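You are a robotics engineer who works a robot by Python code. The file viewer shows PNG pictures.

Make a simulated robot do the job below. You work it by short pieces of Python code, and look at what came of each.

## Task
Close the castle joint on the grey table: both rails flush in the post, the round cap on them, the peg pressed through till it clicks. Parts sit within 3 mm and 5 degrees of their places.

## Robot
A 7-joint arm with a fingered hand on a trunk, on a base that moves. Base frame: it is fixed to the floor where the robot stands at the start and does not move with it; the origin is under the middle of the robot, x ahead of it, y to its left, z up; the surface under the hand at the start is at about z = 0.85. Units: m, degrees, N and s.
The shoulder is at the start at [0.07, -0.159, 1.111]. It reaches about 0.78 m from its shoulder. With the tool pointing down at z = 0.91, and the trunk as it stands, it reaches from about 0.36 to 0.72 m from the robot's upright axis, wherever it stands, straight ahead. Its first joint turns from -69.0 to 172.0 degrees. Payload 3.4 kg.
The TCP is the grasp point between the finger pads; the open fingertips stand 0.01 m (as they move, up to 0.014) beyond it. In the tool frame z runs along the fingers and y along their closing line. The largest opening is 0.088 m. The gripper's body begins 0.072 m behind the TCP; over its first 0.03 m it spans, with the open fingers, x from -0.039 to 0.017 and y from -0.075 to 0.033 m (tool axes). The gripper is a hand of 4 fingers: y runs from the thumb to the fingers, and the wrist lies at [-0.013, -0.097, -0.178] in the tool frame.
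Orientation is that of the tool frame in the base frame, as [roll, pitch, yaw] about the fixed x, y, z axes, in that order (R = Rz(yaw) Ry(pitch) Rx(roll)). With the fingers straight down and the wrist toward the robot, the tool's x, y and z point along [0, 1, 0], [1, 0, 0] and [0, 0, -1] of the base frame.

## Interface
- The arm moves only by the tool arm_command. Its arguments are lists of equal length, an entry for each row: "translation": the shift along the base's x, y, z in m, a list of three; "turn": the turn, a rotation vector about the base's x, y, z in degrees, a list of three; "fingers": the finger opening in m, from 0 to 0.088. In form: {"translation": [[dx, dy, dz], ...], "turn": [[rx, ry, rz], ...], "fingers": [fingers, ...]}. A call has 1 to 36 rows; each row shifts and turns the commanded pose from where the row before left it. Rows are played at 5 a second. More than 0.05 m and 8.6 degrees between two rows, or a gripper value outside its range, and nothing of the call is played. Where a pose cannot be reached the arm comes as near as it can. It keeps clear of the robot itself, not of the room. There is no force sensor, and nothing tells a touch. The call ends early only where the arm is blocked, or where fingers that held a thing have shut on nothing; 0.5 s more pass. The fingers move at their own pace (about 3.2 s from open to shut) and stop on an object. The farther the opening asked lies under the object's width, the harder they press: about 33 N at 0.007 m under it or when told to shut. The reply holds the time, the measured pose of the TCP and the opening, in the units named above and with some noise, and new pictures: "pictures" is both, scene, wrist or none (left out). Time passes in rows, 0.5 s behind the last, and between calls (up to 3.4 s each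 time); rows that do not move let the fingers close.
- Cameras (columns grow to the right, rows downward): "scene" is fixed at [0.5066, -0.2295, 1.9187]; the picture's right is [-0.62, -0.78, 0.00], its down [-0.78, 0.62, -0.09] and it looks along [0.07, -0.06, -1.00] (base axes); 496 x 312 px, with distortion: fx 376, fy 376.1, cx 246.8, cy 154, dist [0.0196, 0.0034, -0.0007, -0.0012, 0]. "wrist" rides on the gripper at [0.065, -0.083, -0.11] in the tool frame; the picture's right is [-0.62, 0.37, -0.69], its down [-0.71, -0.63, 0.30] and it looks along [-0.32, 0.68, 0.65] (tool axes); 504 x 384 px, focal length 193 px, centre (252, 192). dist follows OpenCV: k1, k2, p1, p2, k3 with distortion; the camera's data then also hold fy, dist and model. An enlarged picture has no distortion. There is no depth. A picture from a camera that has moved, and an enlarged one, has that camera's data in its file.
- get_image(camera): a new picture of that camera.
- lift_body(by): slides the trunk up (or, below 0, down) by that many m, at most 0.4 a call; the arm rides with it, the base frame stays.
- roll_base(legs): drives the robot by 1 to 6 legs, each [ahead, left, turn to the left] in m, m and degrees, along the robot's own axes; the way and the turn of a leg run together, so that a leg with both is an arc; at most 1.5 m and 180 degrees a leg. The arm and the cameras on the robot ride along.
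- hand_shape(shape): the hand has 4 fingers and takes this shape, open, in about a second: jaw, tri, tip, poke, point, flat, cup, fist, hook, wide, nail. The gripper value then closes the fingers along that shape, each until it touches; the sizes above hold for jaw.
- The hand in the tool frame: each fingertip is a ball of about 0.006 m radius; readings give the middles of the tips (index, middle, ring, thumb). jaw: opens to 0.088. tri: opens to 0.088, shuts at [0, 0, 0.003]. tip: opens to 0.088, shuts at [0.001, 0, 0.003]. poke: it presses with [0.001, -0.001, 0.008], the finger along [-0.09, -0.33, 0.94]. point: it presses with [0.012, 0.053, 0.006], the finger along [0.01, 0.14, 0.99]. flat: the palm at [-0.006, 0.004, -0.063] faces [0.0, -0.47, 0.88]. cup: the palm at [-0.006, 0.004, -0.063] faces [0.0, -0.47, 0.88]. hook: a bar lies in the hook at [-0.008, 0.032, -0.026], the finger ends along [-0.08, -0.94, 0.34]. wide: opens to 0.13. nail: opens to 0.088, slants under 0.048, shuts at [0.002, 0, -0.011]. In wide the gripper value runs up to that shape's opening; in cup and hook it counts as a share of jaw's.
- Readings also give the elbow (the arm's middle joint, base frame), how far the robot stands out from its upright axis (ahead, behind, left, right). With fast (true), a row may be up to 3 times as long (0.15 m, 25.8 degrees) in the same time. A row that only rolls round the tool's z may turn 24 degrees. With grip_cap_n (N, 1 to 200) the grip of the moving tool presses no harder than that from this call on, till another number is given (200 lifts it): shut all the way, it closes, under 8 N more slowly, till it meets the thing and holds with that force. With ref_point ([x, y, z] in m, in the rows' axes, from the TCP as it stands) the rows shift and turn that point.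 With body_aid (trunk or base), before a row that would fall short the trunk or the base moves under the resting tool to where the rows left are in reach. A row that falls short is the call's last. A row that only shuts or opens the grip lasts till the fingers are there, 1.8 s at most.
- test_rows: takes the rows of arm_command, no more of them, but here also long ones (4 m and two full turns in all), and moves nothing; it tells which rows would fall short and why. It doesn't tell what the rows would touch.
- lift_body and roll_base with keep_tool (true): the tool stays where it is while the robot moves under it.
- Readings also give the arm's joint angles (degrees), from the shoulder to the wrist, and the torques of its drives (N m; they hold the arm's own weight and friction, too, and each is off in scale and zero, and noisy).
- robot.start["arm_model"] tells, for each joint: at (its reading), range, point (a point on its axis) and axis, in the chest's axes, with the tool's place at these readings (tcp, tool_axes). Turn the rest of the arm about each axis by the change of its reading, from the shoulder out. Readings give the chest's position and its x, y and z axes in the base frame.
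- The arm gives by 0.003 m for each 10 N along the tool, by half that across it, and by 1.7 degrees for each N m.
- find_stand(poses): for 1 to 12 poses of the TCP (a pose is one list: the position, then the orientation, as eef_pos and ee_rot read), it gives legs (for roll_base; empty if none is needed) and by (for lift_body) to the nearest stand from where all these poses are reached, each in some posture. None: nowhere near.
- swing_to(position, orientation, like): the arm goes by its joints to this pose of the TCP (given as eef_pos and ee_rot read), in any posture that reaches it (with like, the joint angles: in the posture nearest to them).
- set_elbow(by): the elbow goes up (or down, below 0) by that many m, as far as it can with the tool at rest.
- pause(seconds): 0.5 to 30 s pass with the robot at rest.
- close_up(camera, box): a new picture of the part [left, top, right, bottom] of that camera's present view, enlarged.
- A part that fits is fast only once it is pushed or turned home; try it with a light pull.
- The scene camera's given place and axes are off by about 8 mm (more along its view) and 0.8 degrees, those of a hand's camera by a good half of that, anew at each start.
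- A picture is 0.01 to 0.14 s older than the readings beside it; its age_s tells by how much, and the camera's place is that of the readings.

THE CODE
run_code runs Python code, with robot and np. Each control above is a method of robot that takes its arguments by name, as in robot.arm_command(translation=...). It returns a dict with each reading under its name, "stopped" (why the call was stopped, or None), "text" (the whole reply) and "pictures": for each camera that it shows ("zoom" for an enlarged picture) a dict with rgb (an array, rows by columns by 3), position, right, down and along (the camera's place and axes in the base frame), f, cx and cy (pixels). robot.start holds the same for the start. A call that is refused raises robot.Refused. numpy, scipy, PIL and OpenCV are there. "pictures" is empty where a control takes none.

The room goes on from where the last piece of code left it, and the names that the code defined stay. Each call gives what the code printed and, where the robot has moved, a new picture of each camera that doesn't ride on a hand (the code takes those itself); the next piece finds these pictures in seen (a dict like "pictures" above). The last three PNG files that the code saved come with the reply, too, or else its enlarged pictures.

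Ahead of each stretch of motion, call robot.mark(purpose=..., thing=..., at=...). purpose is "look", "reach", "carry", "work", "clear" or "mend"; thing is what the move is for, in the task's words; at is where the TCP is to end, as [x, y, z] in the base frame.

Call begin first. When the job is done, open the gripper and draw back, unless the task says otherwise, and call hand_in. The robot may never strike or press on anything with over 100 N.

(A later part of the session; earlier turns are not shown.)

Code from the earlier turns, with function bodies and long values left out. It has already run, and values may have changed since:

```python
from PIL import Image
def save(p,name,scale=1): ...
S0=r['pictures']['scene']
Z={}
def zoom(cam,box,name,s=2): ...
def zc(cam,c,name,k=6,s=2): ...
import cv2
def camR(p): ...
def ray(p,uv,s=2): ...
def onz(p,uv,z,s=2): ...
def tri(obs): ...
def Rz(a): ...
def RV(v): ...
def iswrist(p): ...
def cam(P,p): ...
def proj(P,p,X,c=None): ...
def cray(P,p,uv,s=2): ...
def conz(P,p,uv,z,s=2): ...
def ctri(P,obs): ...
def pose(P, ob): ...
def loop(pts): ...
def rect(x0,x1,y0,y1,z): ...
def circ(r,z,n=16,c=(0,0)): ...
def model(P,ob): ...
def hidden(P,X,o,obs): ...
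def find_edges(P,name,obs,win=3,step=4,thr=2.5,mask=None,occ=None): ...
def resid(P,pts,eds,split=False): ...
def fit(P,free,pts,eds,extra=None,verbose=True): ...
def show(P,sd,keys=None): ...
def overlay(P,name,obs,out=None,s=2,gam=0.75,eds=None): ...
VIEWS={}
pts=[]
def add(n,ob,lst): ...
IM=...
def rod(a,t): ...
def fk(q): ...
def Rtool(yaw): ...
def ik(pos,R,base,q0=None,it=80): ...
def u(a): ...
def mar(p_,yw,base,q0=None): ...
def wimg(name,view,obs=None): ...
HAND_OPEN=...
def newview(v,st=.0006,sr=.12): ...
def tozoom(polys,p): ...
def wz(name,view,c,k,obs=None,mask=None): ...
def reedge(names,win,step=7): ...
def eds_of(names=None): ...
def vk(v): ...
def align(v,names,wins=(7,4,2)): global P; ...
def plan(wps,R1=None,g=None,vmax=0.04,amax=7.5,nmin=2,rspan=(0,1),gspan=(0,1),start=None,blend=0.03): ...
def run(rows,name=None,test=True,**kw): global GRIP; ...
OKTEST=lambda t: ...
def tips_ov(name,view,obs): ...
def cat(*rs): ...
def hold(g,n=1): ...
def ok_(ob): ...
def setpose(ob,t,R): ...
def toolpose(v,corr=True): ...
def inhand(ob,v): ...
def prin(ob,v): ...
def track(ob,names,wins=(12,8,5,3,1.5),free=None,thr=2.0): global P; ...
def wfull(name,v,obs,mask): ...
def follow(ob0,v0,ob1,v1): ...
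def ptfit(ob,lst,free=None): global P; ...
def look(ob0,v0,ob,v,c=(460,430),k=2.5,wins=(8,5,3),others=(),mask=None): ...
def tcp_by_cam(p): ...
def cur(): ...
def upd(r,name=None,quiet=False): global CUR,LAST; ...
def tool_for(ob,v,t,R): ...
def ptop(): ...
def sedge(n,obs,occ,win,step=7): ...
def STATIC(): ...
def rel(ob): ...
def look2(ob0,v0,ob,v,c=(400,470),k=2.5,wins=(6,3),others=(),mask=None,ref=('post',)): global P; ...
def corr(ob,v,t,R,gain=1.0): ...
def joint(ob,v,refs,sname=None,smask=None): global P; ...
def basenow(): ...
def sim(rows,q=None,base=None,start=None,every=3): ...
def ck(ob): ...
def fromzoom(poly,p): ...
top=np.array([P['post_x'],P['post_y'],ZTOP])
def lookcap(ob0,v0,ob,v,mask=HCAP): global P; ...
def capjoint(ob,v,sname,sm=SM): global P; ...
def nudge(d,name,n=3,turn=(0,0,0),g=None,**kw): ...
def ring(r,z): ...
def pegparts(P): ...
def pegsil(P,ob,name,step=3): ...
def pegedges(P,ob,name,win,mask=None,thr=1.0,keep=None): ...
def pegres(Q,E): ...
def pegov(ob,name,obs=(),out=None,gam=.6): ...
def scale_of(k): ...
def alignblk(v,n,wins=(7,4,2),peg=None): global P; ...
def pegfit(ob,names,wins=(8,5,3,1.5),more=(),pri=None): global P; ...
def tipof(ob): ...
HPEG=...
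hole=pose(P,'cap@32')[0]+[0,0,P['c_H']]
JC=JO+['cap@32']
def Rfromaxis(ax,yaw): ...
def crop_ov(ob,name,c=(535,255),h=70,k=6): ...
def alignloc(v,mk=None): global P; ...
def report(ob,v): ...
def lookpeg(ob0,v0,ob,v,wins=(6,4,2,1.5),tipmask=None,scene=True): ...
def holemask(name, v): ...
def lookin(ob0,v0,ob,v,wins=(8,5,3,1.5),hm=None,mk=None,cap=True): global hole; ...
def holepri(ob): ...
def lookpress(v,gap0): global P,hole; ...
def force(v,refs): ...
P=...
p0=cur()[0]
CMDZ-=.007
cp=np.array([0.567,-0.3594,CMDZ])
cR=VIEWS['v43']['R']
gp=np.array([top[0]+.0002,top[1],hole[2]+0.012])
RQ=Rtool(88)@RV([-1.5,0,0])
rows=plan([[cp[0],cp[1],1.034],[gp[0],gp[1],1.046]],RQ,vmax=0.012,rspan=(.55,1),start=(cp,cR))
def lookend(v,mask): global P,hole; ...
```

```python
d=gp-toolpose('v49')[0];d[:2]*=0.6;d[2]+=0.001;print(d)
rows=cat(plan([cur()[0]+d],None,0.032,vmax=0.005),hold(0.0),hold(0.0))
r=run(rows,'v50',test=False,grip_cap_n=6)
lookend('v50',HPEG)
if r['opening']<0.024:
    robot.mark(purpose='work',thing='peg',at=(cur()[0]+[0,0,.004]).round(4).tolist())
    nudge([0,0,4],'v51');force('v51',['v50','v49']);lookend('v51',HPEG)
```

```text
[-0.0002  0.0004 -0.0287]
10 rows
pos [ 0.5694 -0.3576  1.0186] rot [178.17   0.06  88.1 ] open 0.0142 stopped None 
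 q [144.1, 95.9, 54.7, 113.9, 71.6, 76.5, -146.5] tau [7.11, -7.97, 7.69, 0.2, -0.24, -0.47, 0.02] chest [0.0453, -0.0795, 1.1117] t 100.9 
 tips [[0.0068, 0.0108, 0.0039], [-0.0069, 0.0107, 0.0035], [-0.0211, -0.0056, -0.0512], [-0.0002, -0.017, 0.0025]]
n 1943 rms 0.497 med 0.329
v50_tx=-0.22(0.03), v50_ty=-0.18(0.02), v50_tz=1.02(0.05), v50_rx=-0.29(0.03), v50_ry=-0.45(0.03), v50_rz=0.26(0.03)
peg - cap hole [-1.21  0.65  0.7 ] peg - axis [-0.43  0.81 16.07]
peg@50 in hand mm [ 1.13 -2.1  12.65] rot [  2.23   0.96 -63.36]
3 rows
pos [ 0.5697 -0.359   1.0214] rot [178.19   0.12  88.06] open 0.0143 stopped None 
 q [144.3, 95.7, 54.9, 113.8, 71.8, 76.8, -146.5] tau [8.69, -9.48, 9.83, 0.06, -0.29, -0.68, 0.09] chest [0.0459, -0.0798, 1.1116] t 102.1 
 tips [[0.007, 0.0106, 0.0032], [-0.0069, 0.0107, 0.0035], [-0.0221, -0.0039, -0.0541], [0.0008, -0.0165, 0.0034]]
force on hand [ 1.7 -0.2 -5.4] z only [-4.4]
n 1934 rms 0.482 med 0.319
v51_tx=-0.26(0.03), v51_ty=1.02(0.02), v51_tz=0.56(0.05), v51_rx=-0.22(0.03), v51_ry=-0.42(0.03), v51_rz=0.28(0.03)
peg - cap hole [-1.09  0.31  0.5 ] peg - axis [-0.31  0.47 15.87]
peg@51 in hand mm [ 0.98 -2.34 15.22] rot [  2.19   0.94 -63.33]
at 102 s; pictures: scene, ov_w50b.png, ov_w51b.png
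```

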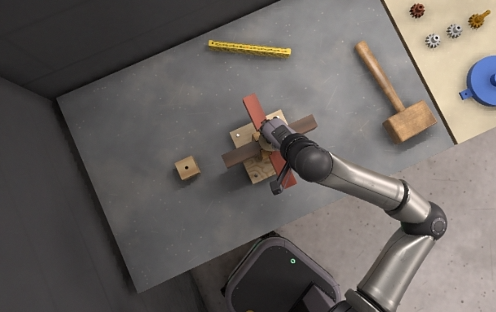

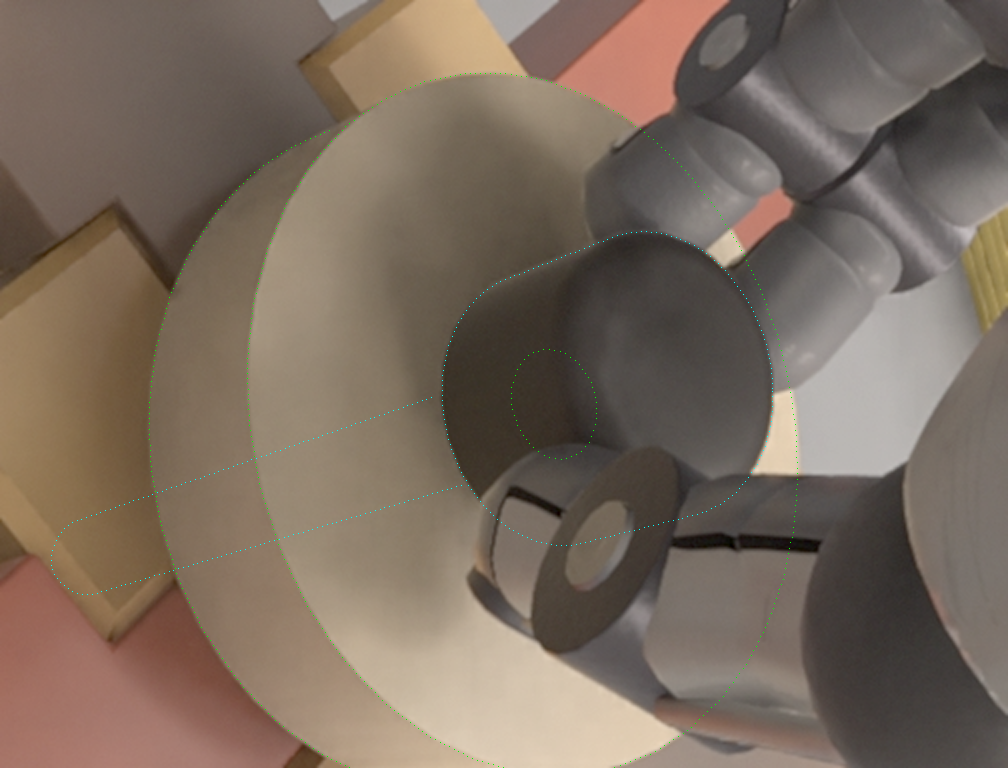

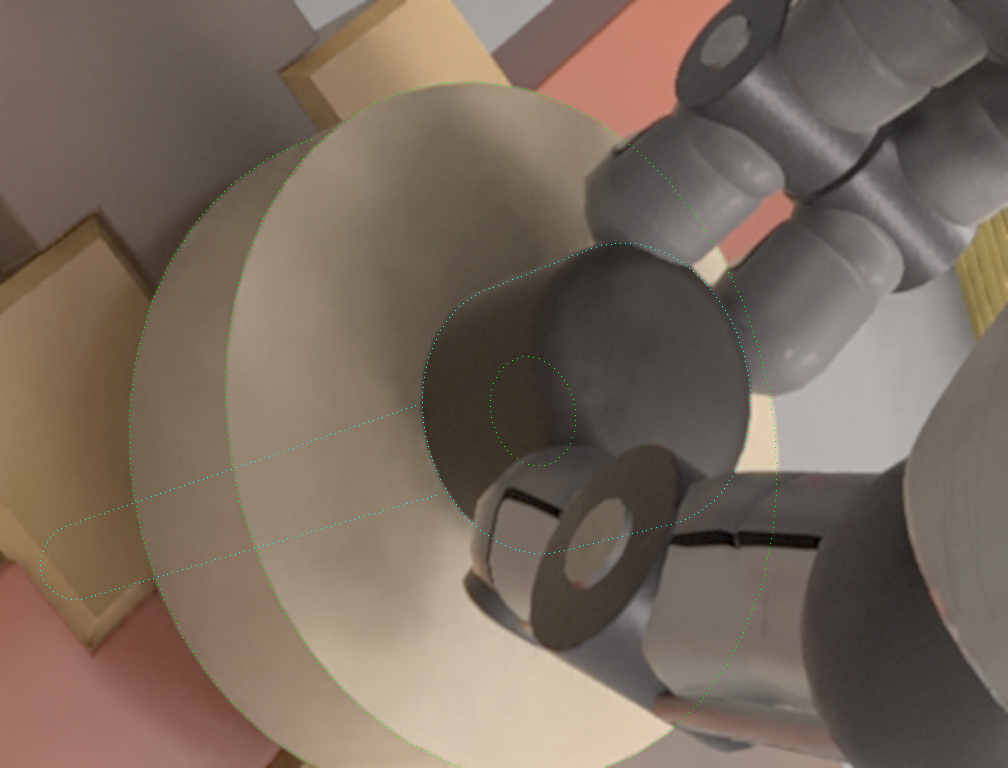

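```python
p0=cur()[0];end=np.array([0.565,-0.405,1.135])
robot.mark(purpose='clear',thing='peg',at=end.tolist())
GRIP=0.036
rows=cat(hold(0.036),plan([p0+[0,0,.05],end],Rtool(78),0.088,vmax=0.022,rspan=(.3,1)))
r=run(rows,'v52',grip_cap_n=200)
zc('scene',(270,140),'s52w',3);zc('scene',(268,143),'s52',6)
wfull('w52','v52',JC,HAND_OPEN);save(Z['w52'],'w52.png',2)
```

```text
test: every row is in reach
fingertips at the last pose, as now bent (base frame): [[0.577, -0.4, 1.133], [0.574, -0.414, 1.133], [0.556, -0.425, 1.19], [0.548, -0.401, 1.133]]
9 rows
pos [ 0.5653 -0.4039  1.1338] rot [179.87  -0.26  77.88] open 0.0826 stopped None 
 q [152.3, 85.3, 62.5, 98.6, 78.0, 92.9, -147.5] tau [7.95, -8.77, 7.75, -0.23, -0.26, -0.31, -0.02] chest [0.0456, -0.0795, 1.1117] t 105.4 
 tips [[0.0081, 0.0492, 0.0021], [-0.007, 0.0503, 0.0032], [-0.0206, -0.0055, -0.0479], [-0.0001, -0.0497, 0.0007]]
s52w (312, 496, 3) 1127.0 178.4 197.6
s52 (312, 496, 3) 2254.1 120.6 221.4
at 105 s; pictures: scene, s52w.png, s52.png, w52.png
```

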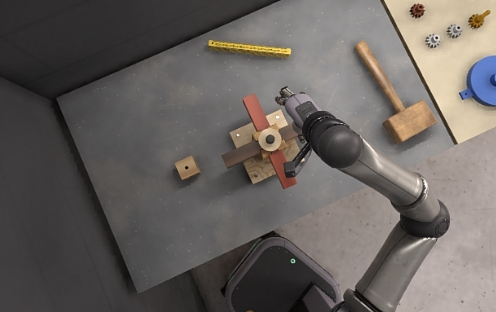

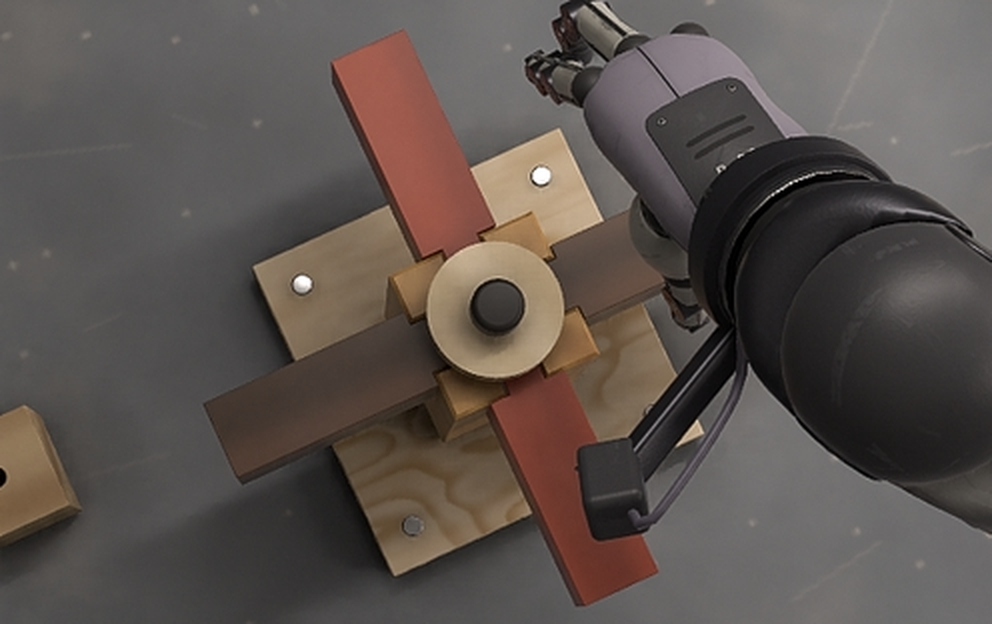

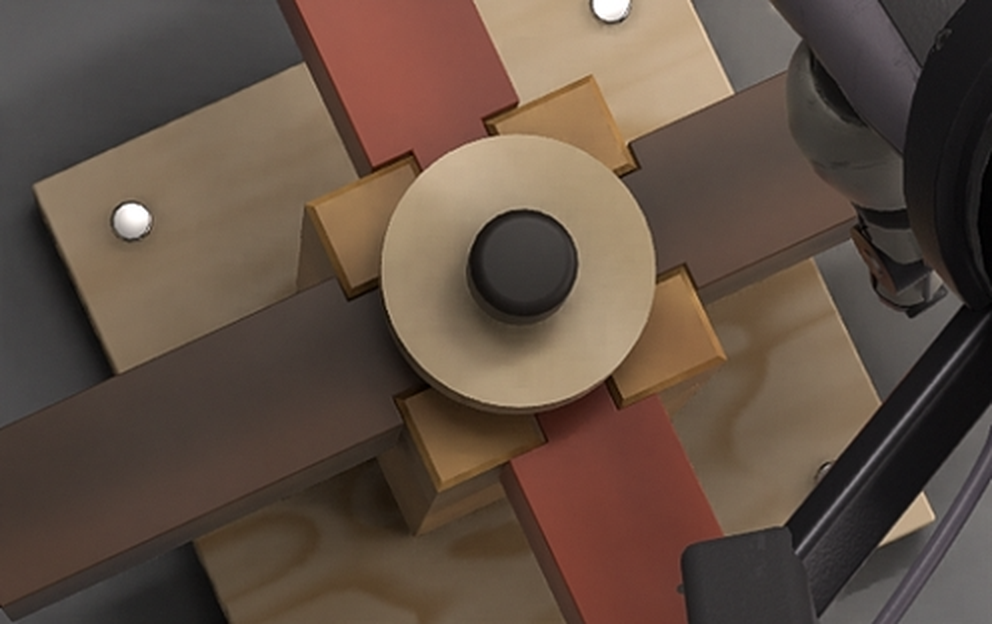

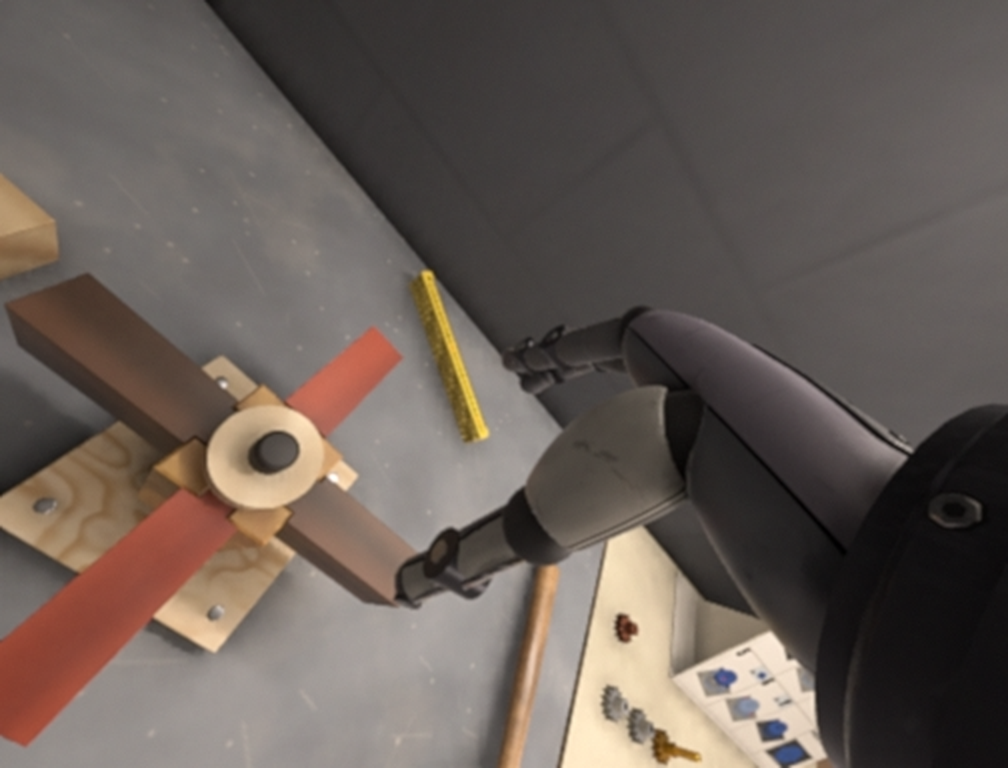

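```python
for k,o in(('dark@52','dark@13'),('red@52','red@19'),('cap@52','cap@32')):setpose(k,*pose(P,o))
setpose('peg@52',hole,Rz(25));F=['post','dark@52','red@52','cap@52']
hm=[[(245,425),(305,425),(305,478),(245,478)]]
wz('w52a','v52',(265,460),5,F,hm);wz('w52c','v52',(215,470),2.2,F,HAND_OPEN+hm);IM['w52']=(F,HAND_OPEN+hm)
IM['s52']=(F,[[(780,0),(992,0),(992,624),(670,624),(670,530),(850,330)],[(460,200),(585,200),(585,330),(460,330)]])
IM['s52w']=(F,[[(520,0),(992,0),(992,624),(700,540),(570,545),(570,430),(690,400),(625,240),(520,90)],[(465,275),(530,275),(530,340),(465,340)]])
for w in(4,2):
    e=sum([find_edges(P,m,F,win=w,step=5,mask=IM[m][1]) for m in('w52','w52a','w52c')],[]);P,sd=fit(P,vk('v52'),[],e,verbose=False)
for w in(2,1.5):
    e=sum([find_edges(P,m,F,win=w,step=5,mask=IM[m][1]) for m in('w52','w52a','w52c','s52','s52w')],[]);P,sd=fit(P,vk('v52')+ok_('dark@52')+ok_('red@52')+ck('cap@52'),[],e)
rel('dark@52');rel('red@52');print('floors',(P['p_fw']-P['p_H'])*1000,(P['p_fn']-P['p_H'])*1000)
print('cap',((pose(P,'cap@52')[0]-ptop())*1000).round(2),P['cap@52_r'],P['cap@52_p'])
for w in(4,2):
    E=[e for m in('w52a','s52') for e in pegedges(P,'peg@52',m,w) if e[2]==0];P,sd=fit(P,['peg@52_'+k for k in'xyz'],pts[:1],[],extra=lambda Q:pegres(Q,E),verbose=False)
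print('peg vs axis',((pose(P,'peg@52')[0]-ptop())*1000).round(2),'gap',(P['peg@52_z']-P['cap@52_z']-P['c_H'])*1000)
S1=robot.get_image(camera='scene')['pictures']['scene']
Image.fromarray(np.clip(np.abs(S1['rgb'].astype(int)-S0['rgb'].astype(int))*3,0,255).astype(np.uint8)).resize((992,624)).save('diff.png')
```

```text
n 2438 rms 0.548 med 0.227
n 2563 rms 0.386 med 0.221
dark@52 rel post top mm [  0.18   0.15 -51.33] rot [0.24 0.14 0.06]
red@52 rel post top mm [  0.52   0.24 -37.1 ] rot [ 0.33 -0.12 -0.01]
floors -50.516762366657794 -36.78047308770195
cap [ 0.64  0.05 -1.23] 0.1510768974670511 0.2550689069272082
peg vs axis [ 0.15  0.1  12.21] gap -0.26347312938117606
at 105 s; pictures: diff.png
```

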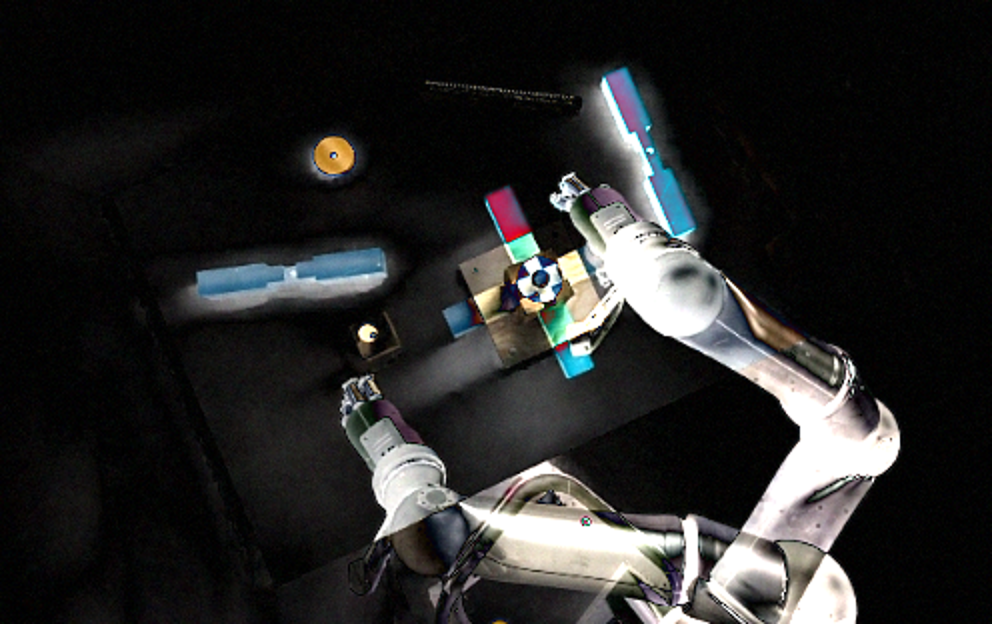

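Request:
hand_in()

```text
Handed in.
```

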